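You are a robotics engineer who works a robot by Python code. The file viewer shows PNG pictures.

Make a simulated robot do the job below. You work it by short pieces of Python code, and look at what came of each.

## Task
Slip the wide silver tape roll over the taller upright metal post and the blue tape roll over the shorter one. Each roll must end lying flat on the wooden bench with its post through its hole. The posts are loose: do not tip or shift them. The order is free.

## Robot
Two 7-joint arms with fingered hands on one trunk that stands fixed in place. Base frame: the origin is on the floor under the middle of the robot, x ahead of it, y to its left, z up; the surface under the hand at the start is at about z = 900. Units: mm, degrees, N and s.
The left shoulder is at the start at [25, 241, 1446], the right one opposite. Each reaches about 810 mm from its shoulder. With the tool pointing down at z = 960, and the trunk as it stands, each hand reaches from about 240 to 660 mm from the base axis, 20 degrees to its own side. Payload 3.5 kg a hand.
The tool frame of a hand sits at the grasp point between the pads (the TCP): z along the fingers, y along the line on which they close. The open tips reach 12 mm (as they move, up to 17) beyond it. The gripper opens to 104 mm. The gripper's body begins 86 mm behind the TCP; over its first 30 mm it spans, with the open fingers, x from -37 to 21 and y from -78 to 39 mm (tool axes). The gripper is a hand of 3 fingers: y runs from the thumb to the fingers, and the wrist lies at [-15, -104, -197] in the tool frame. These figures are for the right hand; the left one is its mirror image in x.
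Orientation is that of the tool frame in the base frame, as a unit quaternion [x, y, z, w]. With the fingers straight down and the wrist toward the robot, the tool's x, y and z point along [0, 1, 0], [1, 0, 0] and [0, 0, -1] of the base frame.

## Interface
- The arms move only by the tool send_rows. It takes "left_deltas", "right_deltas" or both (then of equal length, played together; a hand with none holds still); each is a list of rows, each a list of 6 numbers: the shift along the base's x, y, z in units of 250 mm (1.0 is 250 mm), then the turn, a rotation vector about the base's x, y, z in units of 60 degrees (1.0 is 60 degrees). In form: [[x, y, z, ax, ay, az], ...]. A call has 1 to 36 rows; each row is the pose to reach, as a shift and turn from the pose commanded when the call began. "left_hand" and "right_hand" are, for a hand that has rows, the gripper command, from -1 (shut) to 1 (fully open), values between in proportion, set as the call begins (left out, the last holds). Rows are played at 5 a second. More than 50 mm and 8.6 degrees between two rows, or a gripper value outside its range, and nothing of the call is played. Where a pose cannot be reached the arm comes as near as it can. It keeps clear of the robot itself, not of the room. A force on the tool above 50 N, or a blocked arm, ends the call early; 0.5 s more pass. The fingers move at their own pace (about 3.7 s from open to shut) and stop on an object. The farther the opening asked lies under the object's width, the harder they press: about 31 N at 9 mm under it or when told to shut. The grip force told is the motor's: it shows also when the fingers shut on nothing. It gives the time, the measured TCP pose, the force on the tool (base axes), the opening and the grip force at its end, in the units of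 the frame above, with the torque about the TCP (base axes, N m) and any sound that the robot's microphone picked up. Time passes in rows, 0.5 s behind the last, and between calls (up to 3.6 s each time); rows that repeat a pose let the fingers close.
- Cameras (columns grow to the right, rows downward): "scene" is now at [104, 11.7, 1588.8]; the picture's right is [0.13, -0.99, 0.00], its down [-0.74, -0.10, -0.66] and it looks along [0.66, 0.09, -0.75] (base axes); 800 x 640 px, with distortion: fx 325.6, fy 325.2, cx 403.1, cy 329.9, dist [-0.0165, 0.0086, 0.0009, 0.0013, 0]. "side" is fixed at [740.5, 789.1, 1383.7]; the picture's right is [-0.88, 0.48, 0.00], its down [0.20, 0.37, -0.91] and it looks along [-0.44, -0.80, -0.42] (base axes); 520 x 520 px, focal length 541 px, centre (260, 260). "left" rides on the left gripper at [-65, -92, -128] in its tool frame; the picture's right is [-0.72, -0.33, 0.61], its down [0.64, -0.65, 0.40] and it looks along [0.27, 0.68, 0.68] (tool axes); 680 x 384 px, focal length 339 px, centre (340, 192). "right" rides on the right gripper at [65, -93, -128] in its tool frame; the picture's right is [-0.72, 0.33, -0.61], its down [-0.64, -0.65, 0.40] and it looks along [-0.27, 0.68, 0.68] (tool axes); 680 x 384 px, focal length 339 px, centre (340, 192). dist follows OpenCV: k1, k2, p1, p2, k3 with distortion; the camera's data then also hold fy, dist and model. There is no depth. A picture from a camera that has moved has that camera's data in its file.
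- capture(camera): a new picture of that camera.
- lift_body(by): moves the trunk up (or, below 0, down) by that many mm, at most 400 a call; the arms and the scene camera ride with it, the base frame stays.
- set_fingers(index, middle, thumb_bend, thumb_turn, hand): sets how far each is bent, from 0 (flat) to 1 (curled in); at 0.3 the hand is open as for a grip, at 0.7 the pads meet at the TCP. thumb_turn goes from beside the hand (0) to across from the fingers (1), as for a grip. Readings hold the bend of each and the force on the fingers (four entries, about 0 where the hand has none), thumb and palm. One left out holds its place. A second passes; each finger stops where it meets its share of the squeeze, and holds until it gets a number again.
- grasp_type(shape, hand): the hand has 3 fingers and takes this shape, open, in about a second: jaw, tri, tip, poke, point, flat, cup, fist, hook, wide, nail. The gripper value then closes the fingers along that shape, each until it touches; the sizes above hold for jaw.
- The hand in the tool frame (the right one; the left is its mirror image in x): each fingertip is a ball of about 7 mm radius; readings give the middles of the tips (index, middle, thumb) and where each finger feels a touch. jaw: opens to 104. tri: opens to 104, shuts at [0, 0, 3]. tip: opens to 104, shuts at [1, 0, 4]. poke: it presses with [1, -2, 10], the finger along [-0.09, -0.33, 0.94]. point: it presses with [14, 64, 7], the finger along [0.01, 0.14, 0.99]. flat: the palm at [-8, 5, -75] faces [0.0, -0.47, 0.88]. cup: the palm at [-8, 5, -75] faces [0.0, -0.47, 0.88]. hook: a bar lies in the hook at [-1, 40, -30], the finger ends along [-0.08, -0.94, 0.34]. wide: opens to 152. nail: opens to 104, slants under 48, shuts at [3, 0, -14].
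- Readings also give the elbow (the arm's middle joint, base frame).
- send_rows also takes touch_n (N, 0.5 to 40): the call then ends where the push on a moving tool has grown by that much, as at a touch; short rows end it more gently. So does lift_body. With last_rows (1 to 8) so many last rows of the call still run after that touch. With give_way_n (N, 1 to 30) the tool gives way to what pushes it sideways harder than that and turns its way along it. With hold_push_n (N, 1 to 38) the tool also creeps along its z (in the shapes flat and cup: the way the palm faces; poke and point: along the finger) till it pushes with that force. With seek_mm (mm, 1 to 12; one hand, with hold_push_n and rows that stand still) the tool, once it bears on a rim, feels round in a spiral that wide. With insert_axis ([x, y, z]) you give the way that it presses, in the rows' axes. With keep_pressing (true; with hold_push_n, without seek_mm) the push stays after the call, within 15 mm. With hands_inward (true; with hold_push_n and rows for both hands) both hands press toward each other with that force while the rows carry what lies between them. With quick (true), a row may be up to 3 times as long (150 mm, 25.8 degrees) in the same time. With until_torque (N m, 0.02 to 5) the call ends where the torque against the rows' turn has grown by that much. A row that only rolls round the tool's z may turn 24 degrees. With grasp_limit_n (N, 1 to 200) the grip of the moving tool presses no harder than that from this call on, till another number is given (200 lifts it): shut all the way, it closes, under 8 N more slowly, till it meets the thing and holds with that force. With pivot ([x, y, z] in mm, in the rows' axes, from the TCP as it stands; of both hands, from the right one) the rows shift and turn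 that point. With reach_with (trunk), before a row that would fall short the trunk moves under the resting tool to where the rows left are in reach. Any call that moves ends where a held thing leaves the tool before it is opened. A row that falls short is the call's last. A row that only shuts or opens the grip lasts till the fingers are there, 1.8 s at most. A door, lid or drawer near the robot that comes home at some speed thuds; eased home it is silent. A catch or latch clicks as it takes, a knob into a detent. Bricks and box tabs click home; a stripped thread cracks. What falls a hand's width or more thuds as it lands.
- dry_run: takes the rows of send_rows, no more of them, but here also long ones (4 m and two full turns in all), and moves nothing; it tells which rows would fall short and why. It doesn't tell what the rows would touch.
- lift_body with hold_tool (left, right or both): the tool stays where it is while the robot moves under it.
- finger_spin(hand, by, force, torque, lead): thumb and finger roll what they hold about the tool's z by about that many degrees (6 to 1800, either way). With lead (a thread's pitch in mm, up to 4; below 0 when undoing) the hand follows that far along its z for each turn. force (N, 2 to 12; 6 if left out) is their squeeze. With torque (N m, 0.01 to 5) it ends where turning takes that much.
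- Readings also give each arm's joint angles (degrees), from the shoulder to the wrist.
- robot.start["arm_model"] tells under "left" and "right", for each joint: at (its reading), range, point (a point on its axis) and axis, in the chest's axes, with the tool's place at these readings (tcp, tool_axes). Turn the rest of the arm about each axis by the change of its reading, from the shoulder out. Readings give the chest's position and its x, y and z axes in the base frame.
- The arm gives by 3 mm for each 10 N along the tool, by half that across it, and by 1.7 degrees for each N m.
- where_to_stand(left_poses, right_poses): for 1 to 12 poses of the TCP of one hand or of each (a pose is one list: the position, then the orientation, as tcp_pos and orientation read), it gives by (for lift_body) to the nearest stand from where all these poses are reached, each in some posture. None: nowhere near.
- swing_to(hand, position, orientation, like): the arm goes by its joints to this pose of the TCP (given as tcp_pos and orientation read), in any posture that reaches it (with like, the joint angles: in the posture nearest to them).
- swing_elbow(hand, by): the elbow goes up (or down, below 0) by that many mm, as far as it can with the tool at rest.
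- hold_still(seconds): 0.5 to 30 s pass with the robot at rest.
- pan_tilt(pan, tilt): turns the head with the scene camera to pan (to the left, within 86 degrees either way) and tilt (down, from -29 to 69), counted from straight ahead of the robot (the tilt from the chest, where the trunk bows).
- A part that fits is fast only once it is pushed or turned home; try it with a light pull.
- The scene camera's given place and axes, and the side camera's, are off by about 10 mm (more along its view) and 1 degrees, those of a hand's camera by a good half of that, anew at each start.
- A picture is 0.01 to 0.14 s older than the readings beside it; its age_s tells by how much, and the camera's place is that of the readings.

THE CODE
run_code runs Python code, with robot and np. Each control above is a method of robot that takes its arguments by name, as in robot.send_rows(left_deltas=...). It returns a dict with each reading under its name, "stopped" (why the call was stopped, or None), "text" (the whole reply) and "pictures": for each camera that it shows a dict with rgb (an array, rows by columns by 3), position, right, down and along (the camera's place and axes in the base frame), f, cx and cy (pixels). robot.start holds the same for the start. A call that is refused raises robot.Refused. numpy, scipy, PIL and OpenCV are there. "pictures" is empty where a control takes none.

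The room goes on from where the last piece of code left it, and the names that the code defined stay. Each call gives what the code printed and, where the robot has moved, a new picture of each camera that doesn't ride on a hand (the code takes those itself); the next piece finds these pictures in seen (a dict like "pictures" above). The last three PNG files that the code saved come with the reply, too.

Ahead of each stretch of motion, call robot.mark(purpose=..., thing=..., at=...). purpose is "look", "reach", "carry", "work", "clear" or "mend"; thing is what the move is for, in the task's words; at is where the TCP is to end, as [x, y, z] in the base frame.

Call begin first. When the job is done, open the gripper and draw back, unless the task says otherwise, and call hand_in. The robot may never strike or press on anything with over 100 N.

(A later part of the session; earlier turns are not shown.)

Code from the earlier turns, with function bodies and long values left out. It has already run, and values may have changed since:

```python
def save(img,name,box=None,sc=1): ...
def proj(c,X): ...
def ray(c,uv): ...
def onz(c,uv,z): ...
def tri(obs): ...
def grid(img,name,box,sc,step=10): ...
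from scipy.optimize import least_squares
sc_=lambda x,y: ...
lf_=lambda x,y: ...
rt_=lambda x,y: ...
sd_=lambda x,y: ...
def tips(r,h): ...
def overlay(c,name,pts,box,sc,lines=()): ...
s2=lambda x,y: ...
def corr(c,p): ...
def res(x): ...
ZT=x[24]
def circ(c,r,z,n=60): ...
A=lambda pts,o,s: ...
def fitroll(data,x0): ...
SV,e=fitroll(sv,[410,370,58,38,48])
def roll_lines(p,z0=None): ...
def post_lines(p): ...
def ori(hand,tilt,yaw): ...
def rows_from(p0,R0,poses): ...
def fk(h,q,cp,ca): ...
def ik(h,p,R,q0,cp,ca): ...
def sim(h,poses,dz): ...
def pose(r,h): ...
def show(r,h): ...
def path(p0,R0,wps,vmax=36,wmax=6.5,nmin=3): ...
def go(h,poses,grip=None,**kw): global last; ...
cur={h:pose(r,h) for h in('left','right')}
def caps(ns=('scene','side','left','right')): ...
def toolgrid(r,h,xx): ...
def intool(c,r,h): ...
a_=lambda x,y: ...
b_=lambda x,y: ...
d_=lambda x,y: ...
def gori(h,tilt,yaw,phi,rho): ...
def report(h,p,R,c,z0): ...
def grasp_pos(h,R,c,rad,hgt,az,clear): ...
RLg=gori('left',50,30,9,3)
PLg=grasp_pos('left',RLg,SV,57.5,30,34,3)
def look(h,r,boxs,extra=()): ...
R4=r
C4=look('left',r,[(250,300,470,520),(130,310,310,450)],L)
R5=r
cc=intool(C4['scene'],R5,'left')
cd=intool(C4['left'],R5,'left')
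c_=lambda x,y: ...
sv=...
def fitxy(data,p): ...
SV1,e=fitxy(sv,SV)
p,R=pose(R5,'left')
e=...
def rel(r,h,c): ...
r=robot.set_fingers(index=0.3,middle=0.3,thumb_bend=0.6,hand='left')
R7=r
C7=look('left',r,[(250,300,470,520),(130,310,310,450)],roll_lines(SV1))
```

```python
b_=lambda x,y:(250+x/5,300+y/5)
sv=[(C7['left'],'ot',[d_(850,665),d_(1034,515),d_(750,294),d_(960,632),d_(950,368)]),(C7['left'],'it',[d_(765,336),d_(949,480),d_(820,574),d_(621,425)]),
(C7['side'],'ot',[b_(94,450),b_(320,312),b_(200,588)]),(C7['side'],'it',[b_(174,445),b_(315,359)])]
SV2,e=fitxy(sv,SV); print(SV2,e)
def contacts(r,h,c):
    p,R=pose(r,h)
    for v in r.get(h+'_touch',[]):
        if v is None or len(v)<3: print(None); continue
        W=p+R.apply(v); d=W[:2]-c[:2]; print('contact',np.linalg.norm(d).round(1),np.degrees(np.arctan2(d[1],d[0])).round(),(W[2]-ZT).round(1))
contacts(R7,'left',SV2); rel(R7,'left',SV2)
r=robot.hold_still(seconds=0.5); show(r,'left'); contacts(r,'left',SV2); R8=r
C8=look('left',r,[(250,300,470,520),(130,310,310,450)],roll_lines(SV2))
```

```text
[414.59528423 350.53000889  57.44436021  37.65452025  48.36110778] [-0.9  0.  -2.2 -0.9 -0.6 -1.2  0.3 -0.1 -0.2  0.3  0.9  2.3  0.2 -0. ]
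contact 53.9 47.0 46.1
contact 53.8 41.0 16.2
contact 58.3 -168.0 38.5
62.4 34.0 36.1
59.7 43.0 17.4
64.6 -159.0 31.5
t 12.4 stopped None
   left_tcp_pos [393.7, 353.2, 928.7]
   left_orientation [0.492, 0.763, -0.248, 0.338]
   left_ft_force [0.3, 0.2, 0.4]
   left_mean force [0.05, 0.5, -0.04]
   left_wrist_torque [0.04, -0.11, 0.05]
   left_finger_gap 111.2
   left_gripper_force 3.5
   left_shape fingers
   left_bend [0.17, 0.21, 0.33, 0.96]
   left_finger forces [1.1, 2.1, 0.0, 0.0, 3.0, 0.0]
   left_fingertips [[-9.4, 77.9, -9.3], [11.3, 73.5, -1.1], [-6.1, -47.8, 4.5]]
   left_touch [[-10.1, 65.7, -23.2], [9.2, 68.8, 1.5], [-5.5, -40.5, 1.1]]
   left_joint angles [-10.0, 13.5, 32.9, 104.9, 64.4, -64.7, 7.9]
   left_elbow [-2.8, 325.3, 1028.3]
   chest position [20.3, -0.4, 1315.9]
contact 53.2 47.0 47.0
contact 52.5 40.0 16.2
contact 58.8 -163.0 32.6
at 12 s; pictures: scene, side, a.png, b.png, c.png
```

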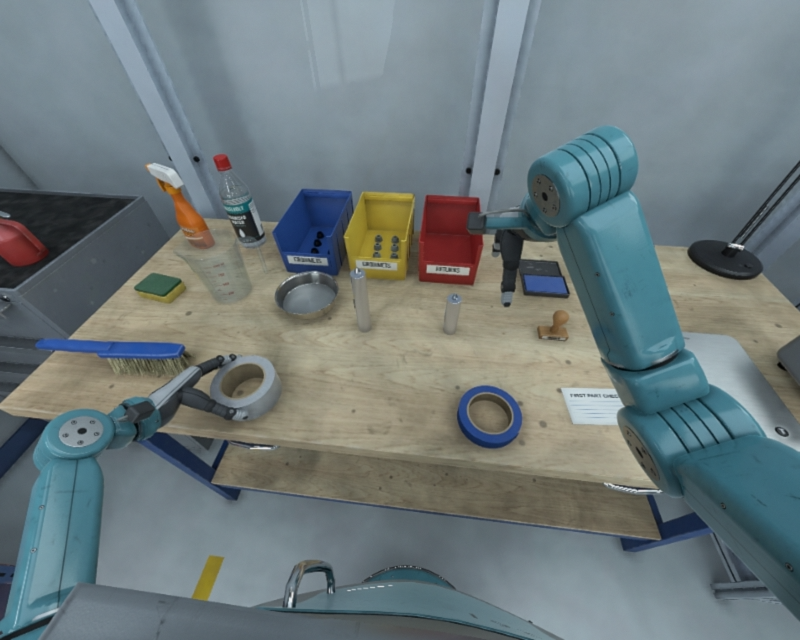

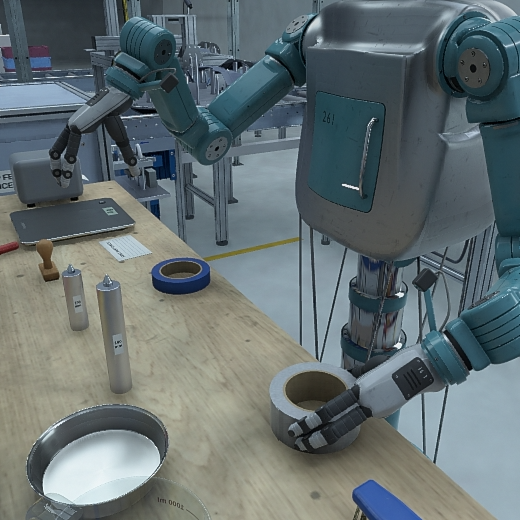

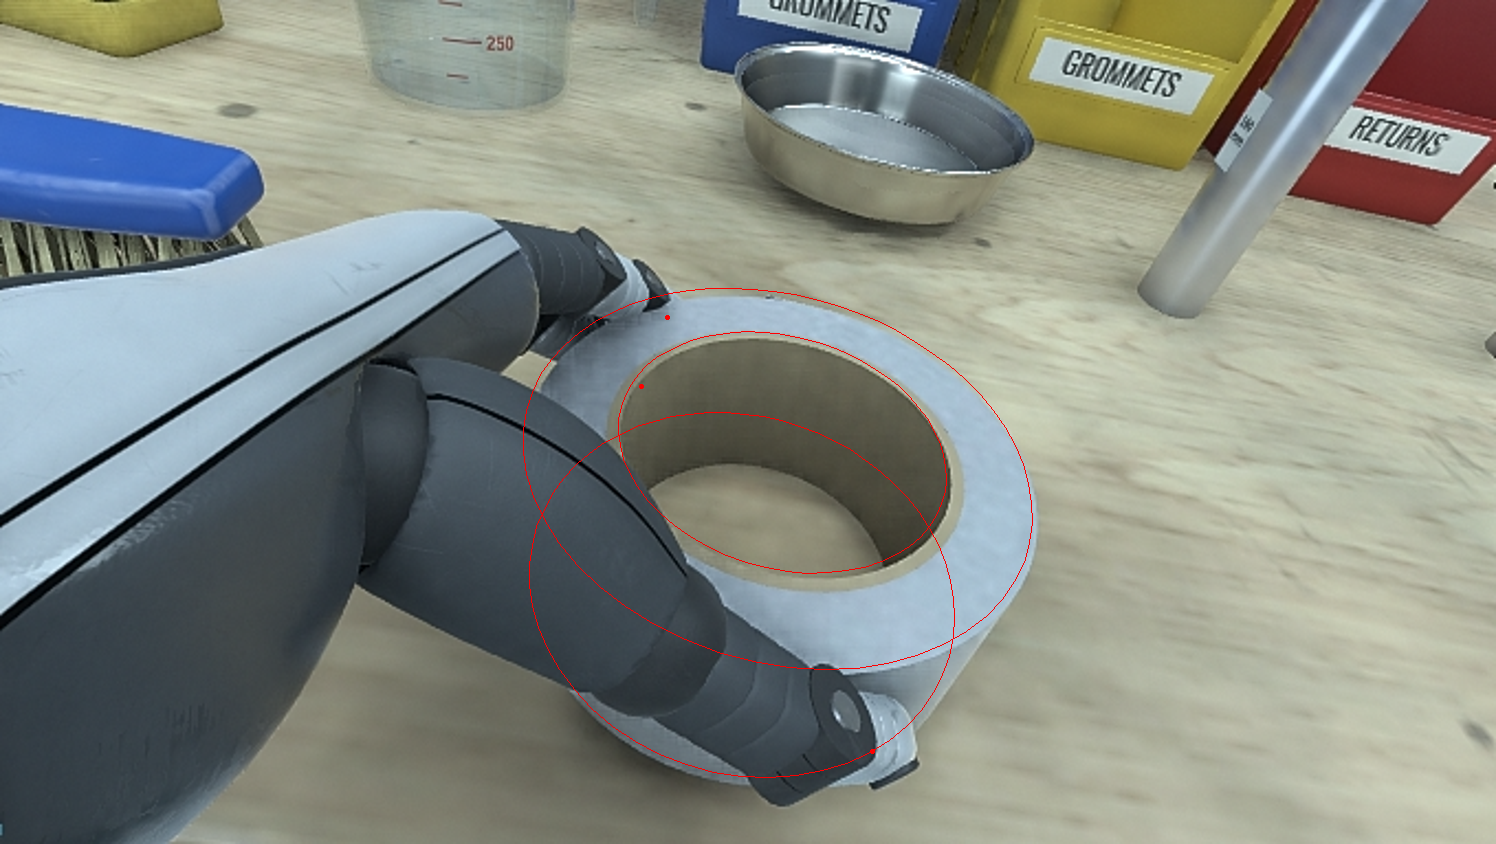

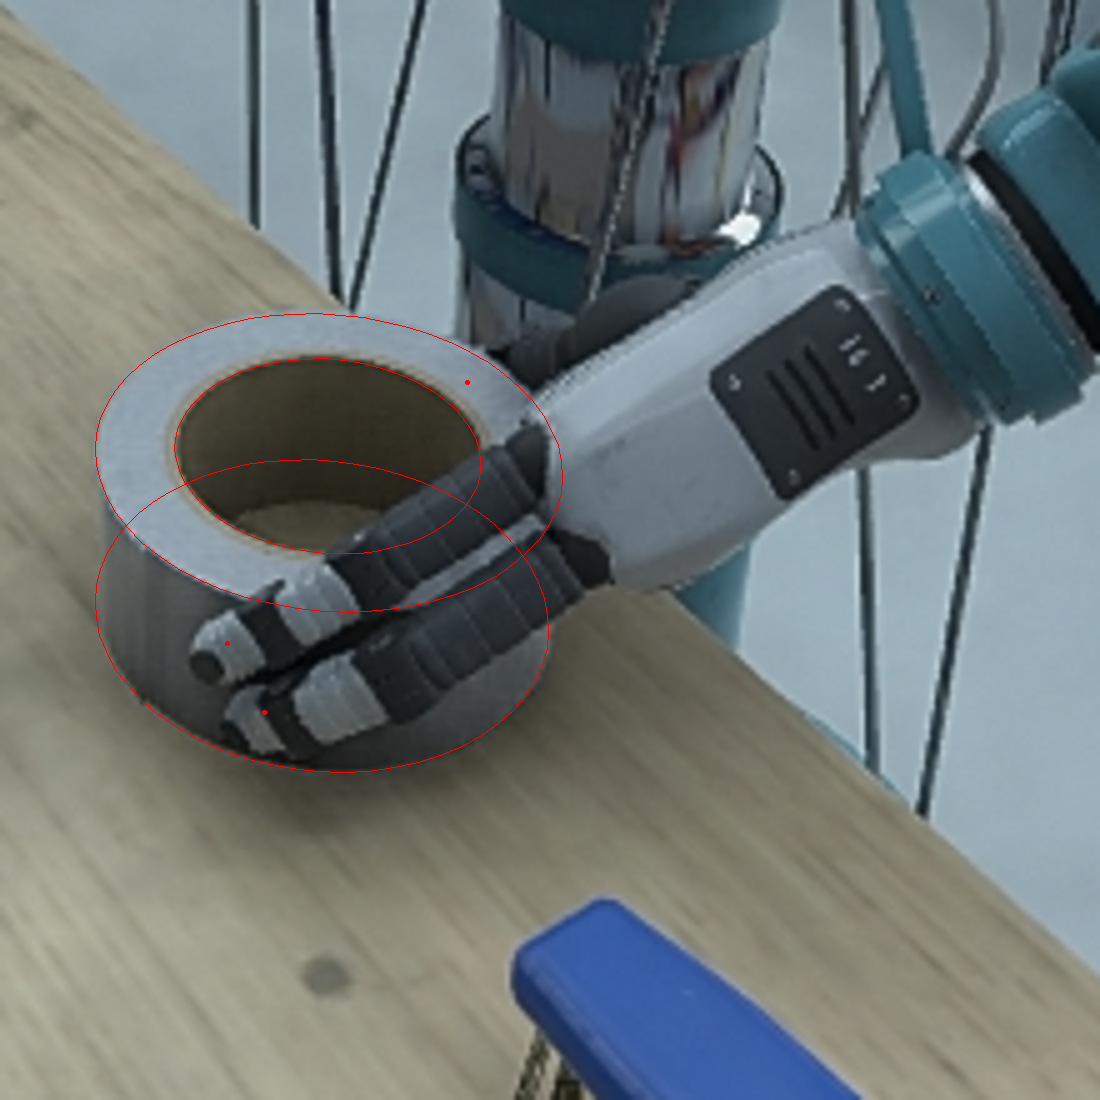

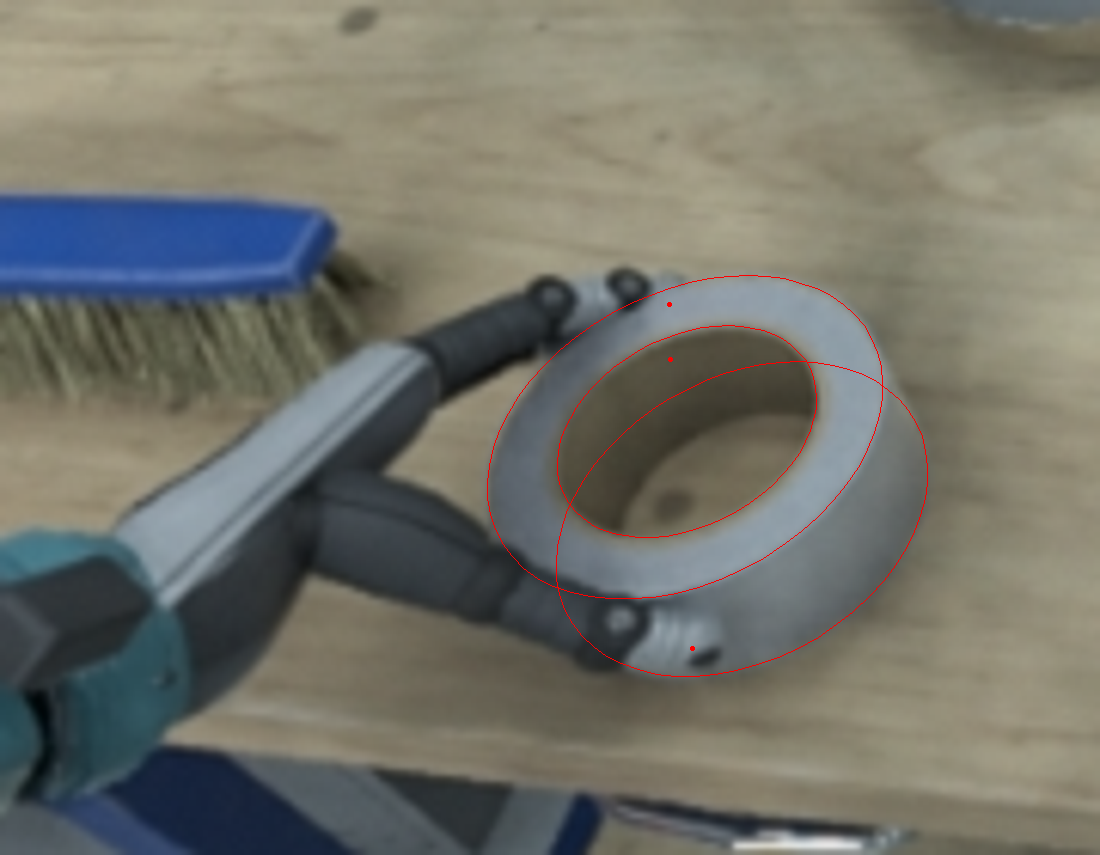

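```python
r=go('left',[cur['left']]*2,grasp_limit_n=200); contacts(r,'left',SV2)
```

```text
t 13.2 stopped None
   left_tcp_pos [393.9, 353.3, 928.7]
   left_orientation [0.492, 0.763, -0.249, 0.337]
   left_ft_force [0.5, -0.2, -0.3]
   left_mean force [0.45, 0.18, 0.26]
   left_wrist_torque [0.04, -0.11, 0.01]
   left_finger_gap 110.5
   left_gripper_force 4.2
   left_shape fingers
   left_bend [0.18, 0.22, 0.33, 0.94]
   left_finger forces [3.0, 1.3, 0.0, 0.0, 3.8, 0.1]
   left_fingertips [[-8.7, 76.6, -7.6], [12.0, 73.3, -0.7], [-10.4, -47.2, 3.0]]
   left_touch [[-11.0, 65.8, -22.2], [9.4, 66.7, 1.5], [-10.1, -41.5, 2.7]]
   left_joint angles [-10.0, 13.5, 32.9, 104.9, 64.4, -64.7, 7.9]
   left_elbow [-2.8, 325.3, 1028.3]
   left joints allow a turn about the tool's z of [160.0, -170.0]
   chest position [20.4, -0.4, 1315.9]
contact 53.0 46.0 46.9
contact 50.7 41.0 16.0
contact 59.2 -159.0 35.2
at 13 s; pictures: scene, side
```

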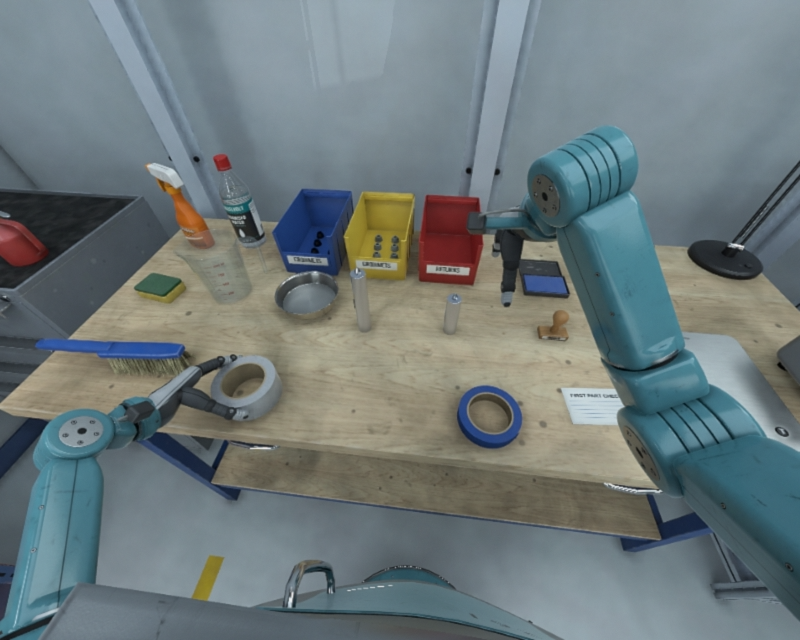

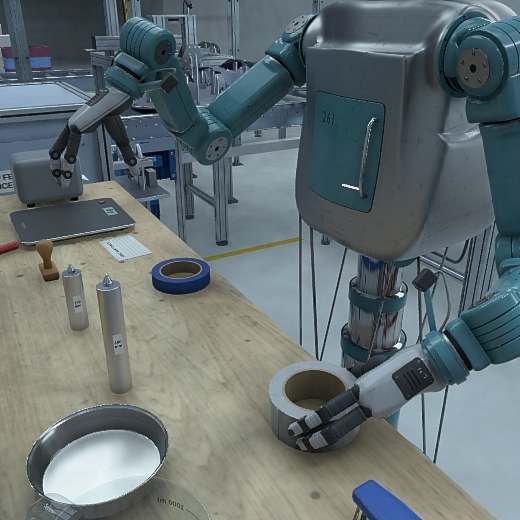

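```python
R9=r
C9=look('left',r,[(250,300,470,520),(130,310,310,450)],roll_lines(SV2))
```

```text
at 13 s; pictures: a.png, b.png, c.png
```

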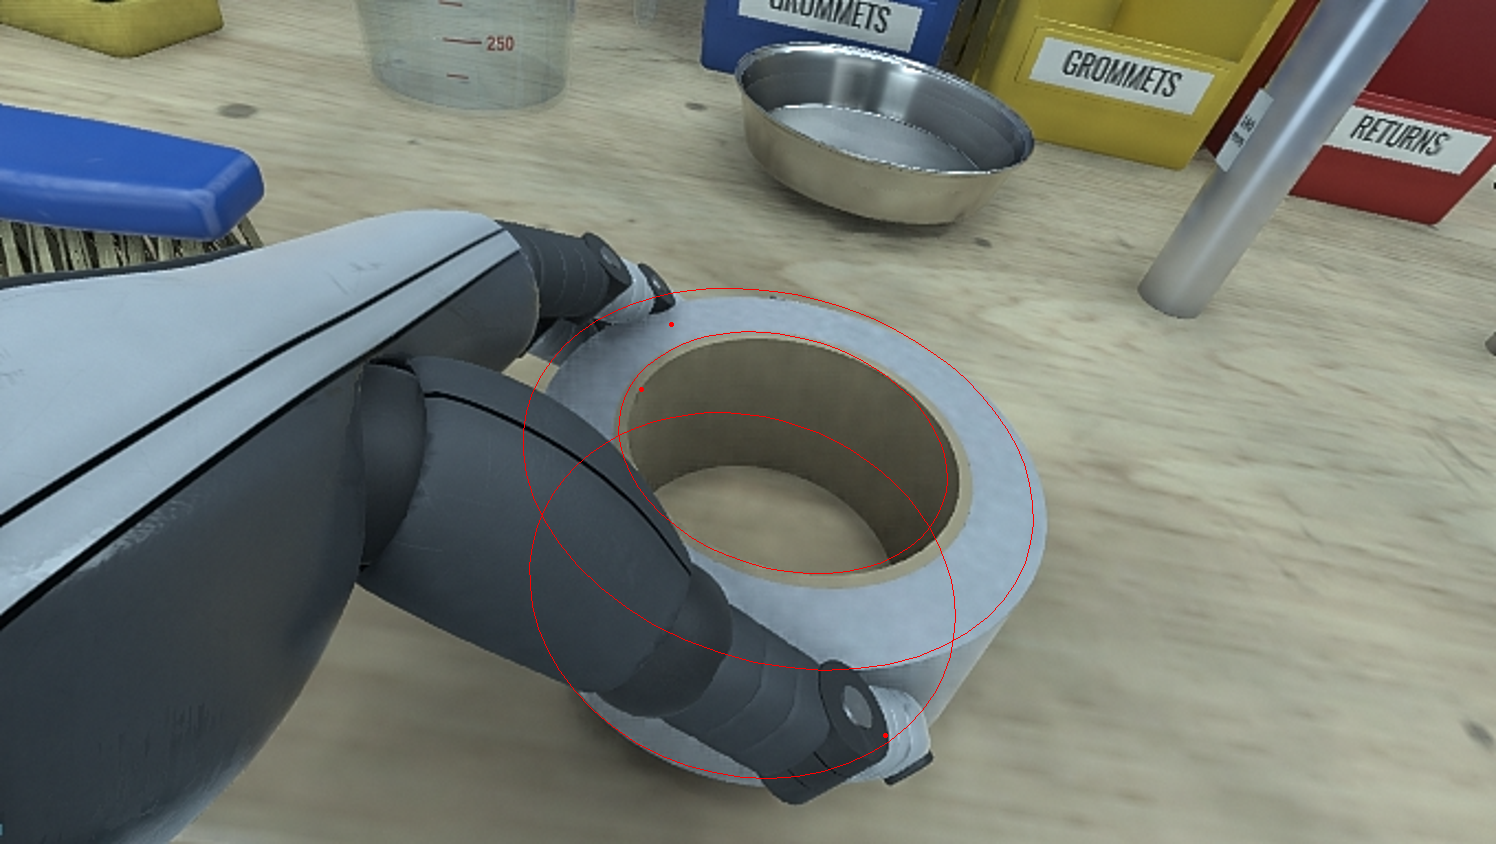

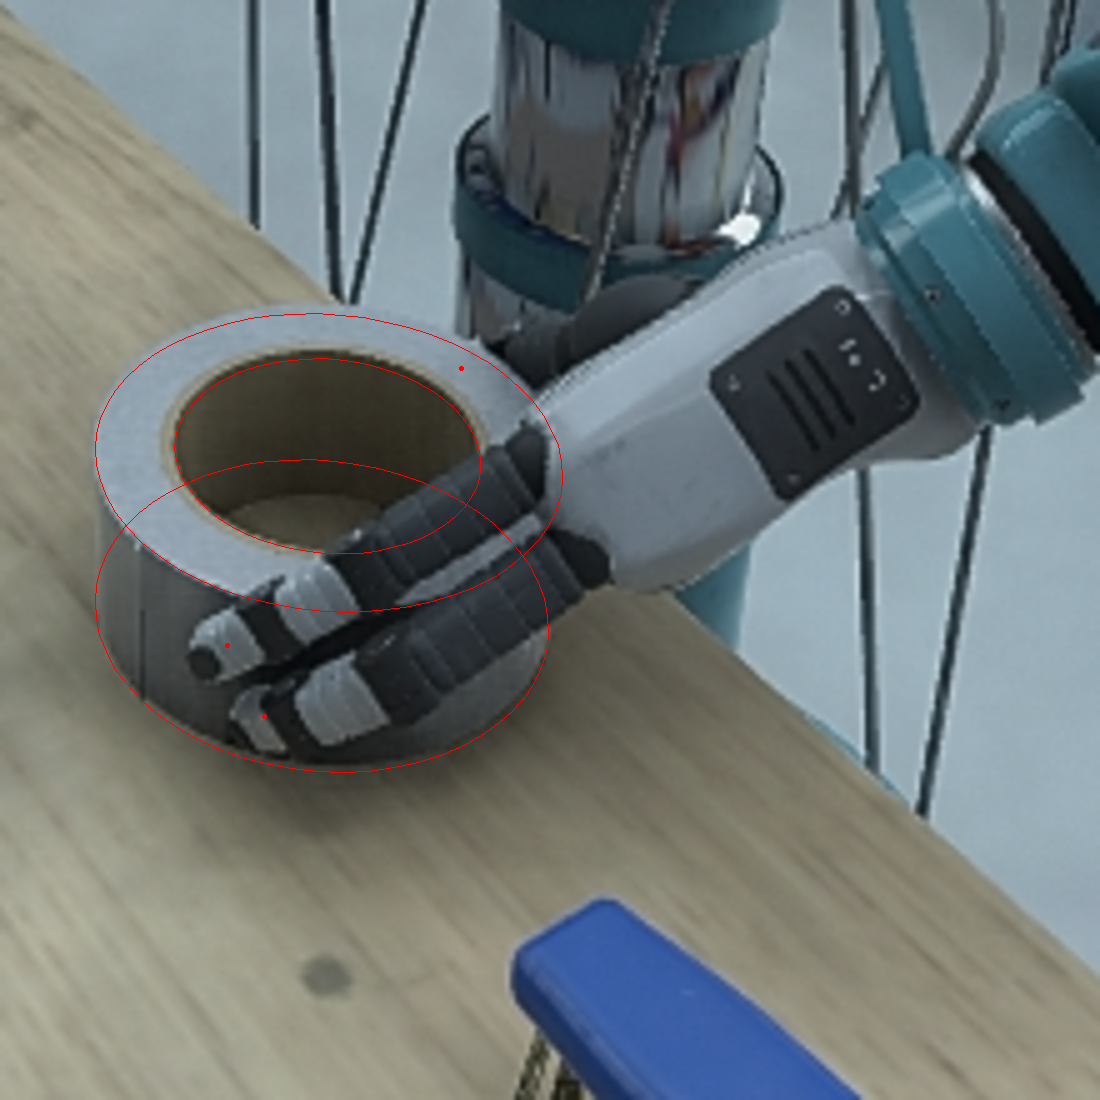

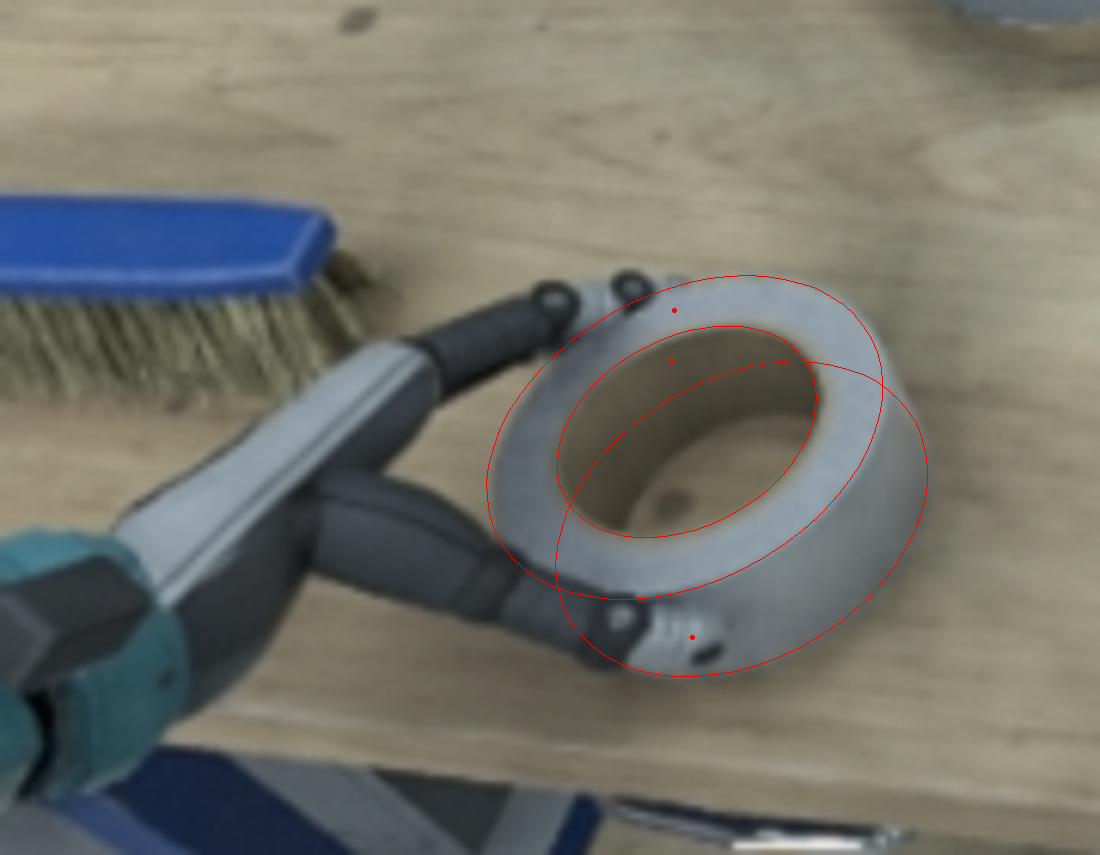

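```python
r=go('left',[cur['left']]*6,grip=-1,grasp_limit_n=18); contacts(r,'left',SV2); R10=r
C10=look('left',r,[(250,300,470,520),(130,310,310,450)],roll_lines(SV2))
```

```text
t 15.1 stopped None
   left_tcp_pos [394.9, 354.2, 929.3]
   left_orientation [0.491, 0.761, -0.249, 0.342]
   left_ft_force [-0.5, 1.5, 3.6]
   left_mean force [-0.6, -0.03, 1.63]
   left_wrist_torque [0.15, -0.3, 0.1]
   left_finger_gap 101.8
   left_gripper_force 17.7
   left_shape wide
   left_bend [0.24, 0.27, 0.35, 0.94]
   left_finger forces [11.2, 7.7, 0.0, 0.0, 20.1, 0.0]
   left_fingertips [[-6.7, 68.7, -3.5], [14.3, 64.7, 1.9], [-7.9, -54.2, 3.9]]
   left_touch [[-7.8, 63.8, -5.1], [12.6, 60.6, 4.3], [-8.6, -47.9, -9.3]]
   left_joint angles [-10.1, 13.4, 33.1, 104.7, 65.1, -64.5, 7.3]
   left_elbow [-2.8, 325.3, 1028.3]
   left joints allow a turn about the tool's z of [160.0, -170.0]
   chest position [20.0, -0.4, 1315.9]
contact 48.5 35.0 34.4
contact 46.2 43.0 12.9
contact 65.2 -168.0 42.5
at 15 s; pictures: scene, side, a.png, b.png, c.png
```

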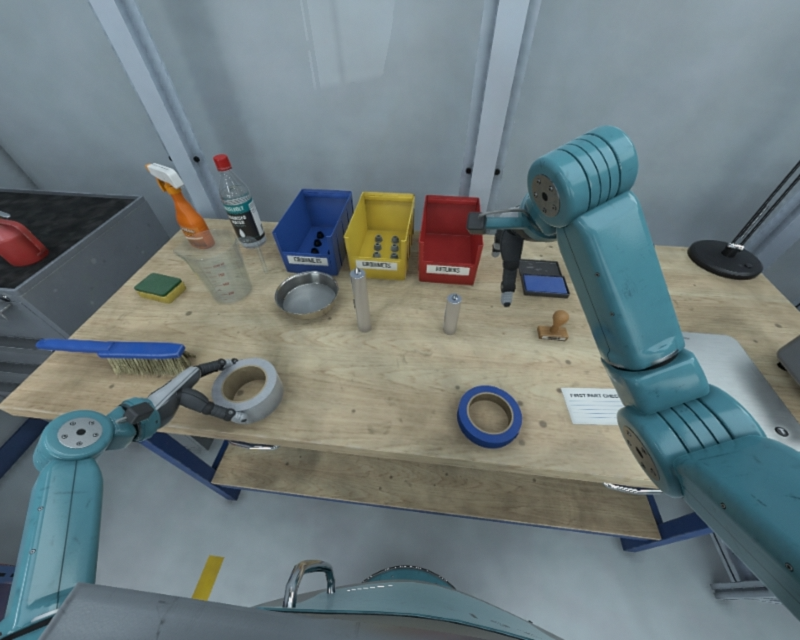

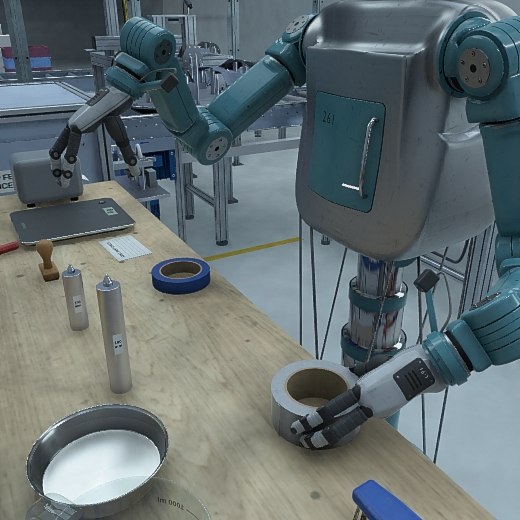

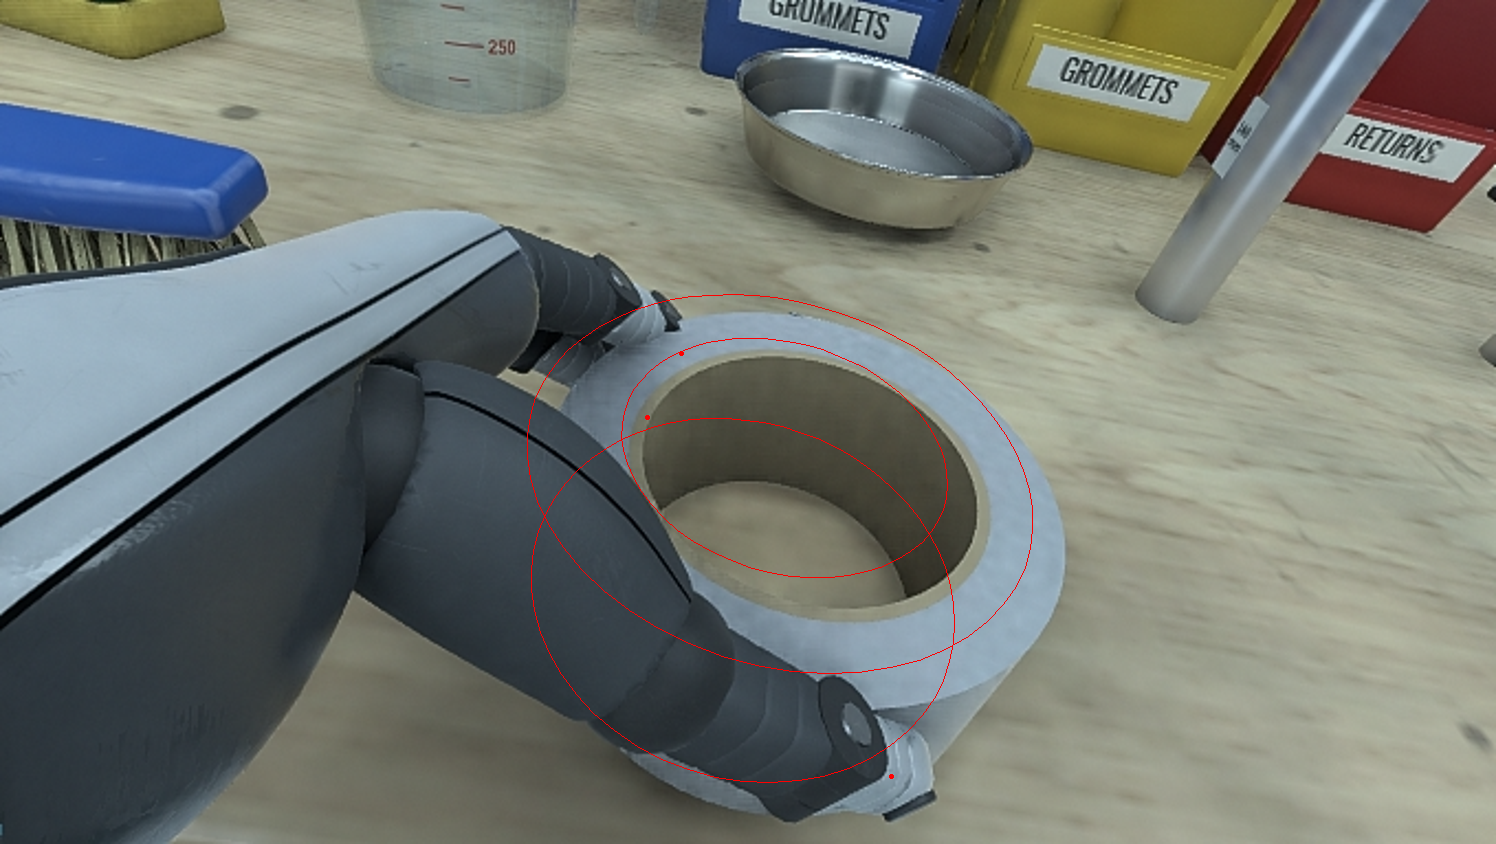

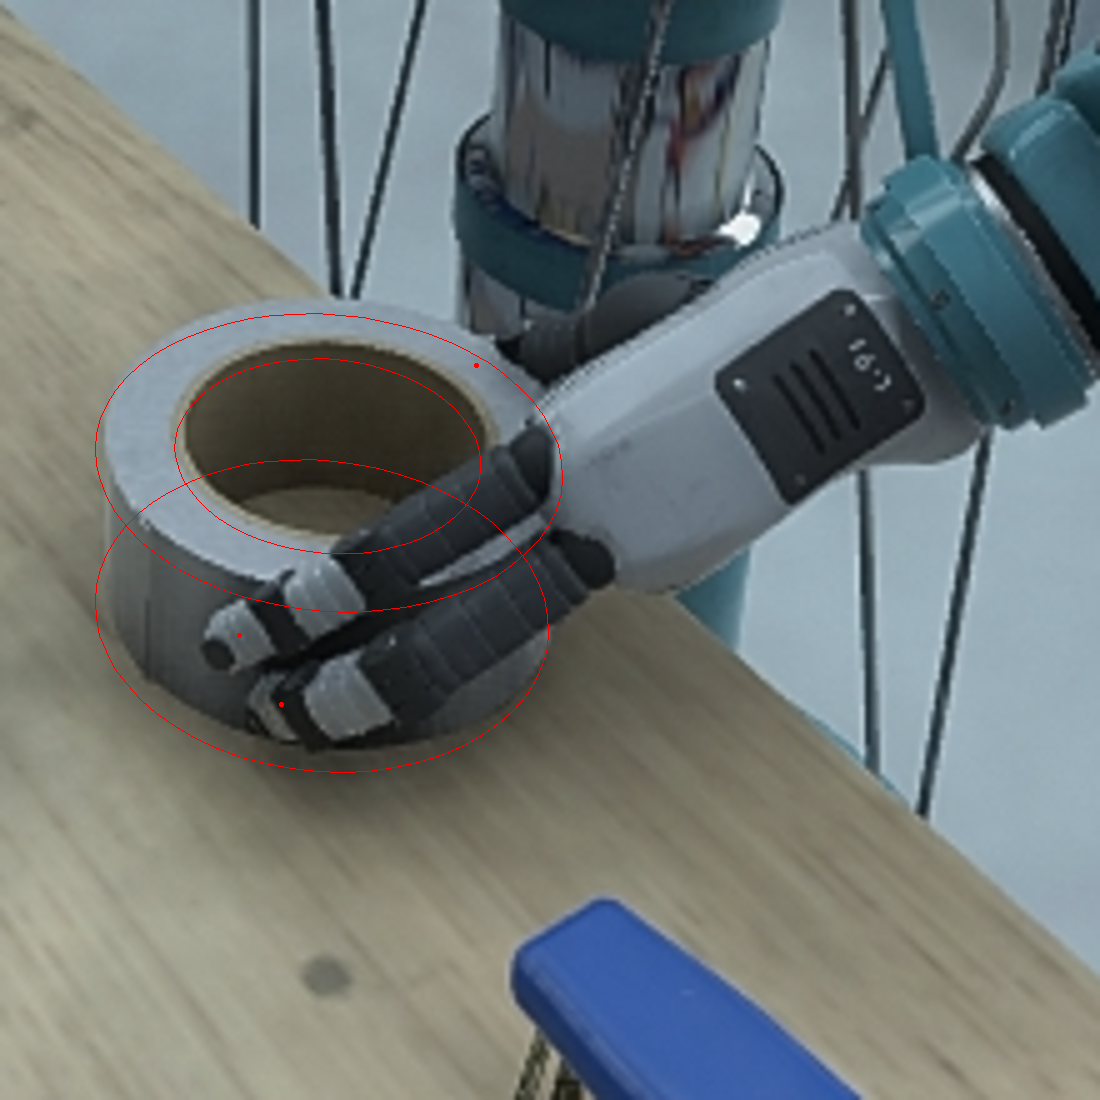

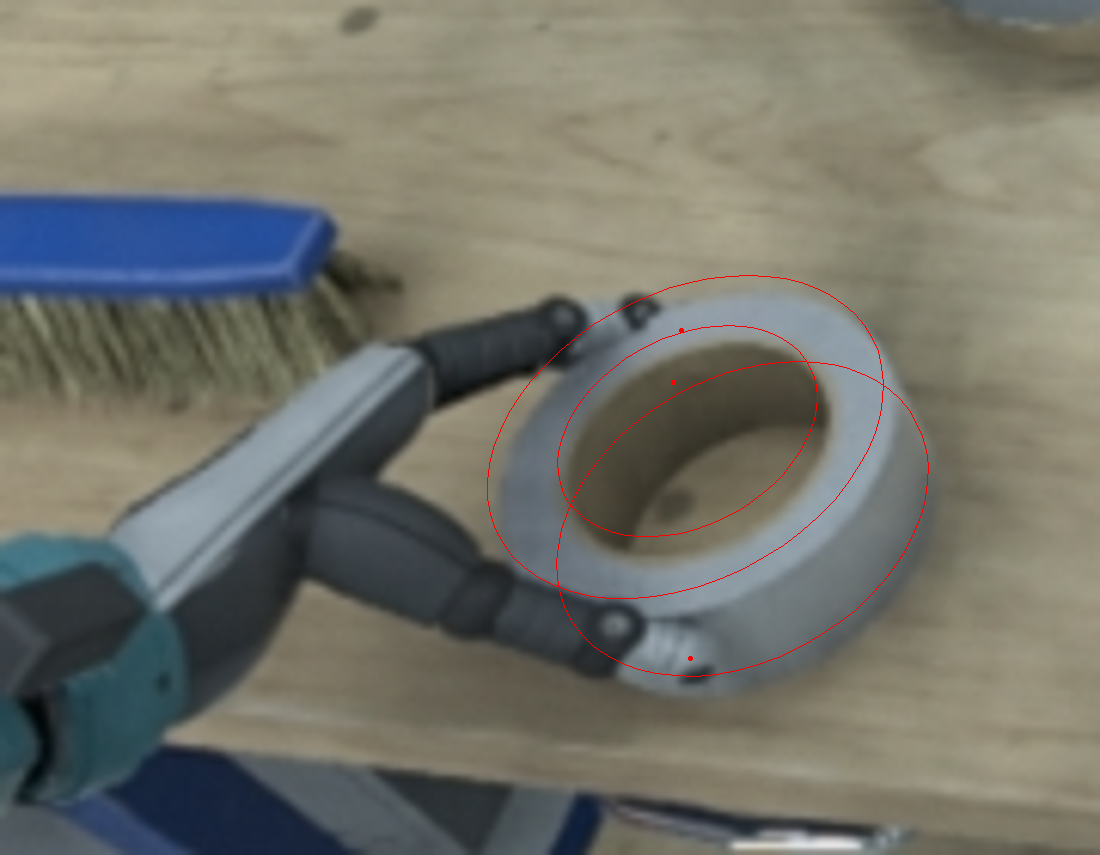

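```python
sv=[(C10['left'],'ot',[d_(890,706),d_(1065,550),d_(760,312),d_(1000,665),d_(980,392)]),(C10['left'],'it',[d_(780,357),d_(978,505),d_(845,608),d_(642,450)])]
SV3,e=fitxy(sv,SV); print(SV3,e); contacts(R10,'left',SV3)
robot.mark(purpose='carry',thing='wide silver tape roll',at=[594,172,929])
p0=cur['left'][0]
r=go('left',[(p0+[0,0,z],RLg) for z in(3,8,14,18,20)]); R11=r
def moved(lines,ra,rb,h):
    pa,Ra=pose(ra,h); pb,Rb=pose(rb,h); return [pb+(Rb*Ra.inv()).apply(l-pa) for l in lines]
C11=look('left',r,[(250,290,470,510),(130,310,310,450)],moved(roll_lines(SV3),R10,r,'left'))
```

```text
[409.02378386 344.44400312  57.44436021  37.65452025  48.36110778] [-0.4 -0.  -0.9 -1.   0.7 -0.7  0.3  0.   0.5]
contact 56.6 37.0 34.4
contact 54.4 44.0 12.9
contact 58.7 -173.0 42.5
t 16.4 stopped None
   left_tcp_pos [394.5, 354.1, 948.5]
   left_orientation [0.492, 0.761, -0.252, 0.339]
   left_ft_force [-0.2, -0.7, -2.0]
   left_wrist_torque [0.0, 0.03, 0.0]
   left_finger_gap 101.7
   left_gripper_force 17.5
   left_shape wide
   left_bend [0.26, 0.28, 0.32, 0.95]
   left_finger forces [8.4, 7.6, 0.0, 0.1, 15.8, 0.0]
   left_fingertips [[-6.5, 66.1, -1.8], [15.8, 61.7, 2.9], [-6.8, -47.1, 5.2]]
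   left_touch [[-8.4, 59.8, -4.7], [14.0, 57.3, 4.3], [-6.5, -41.7, -0.1]]
   left_joint angles [-9.6, 13.8, 34.1, 108.0, 63.9, -67.5, 11.0]
   left_elbow [-0.2, 328.3, 1026.2]
   left joints allow a turn about the tool's z of [170.0, -160.0]
   chest position [20.4, -0.4, 1315.7]
at 16 s; pictures: scene, side, a.png, b.png, c.png
```

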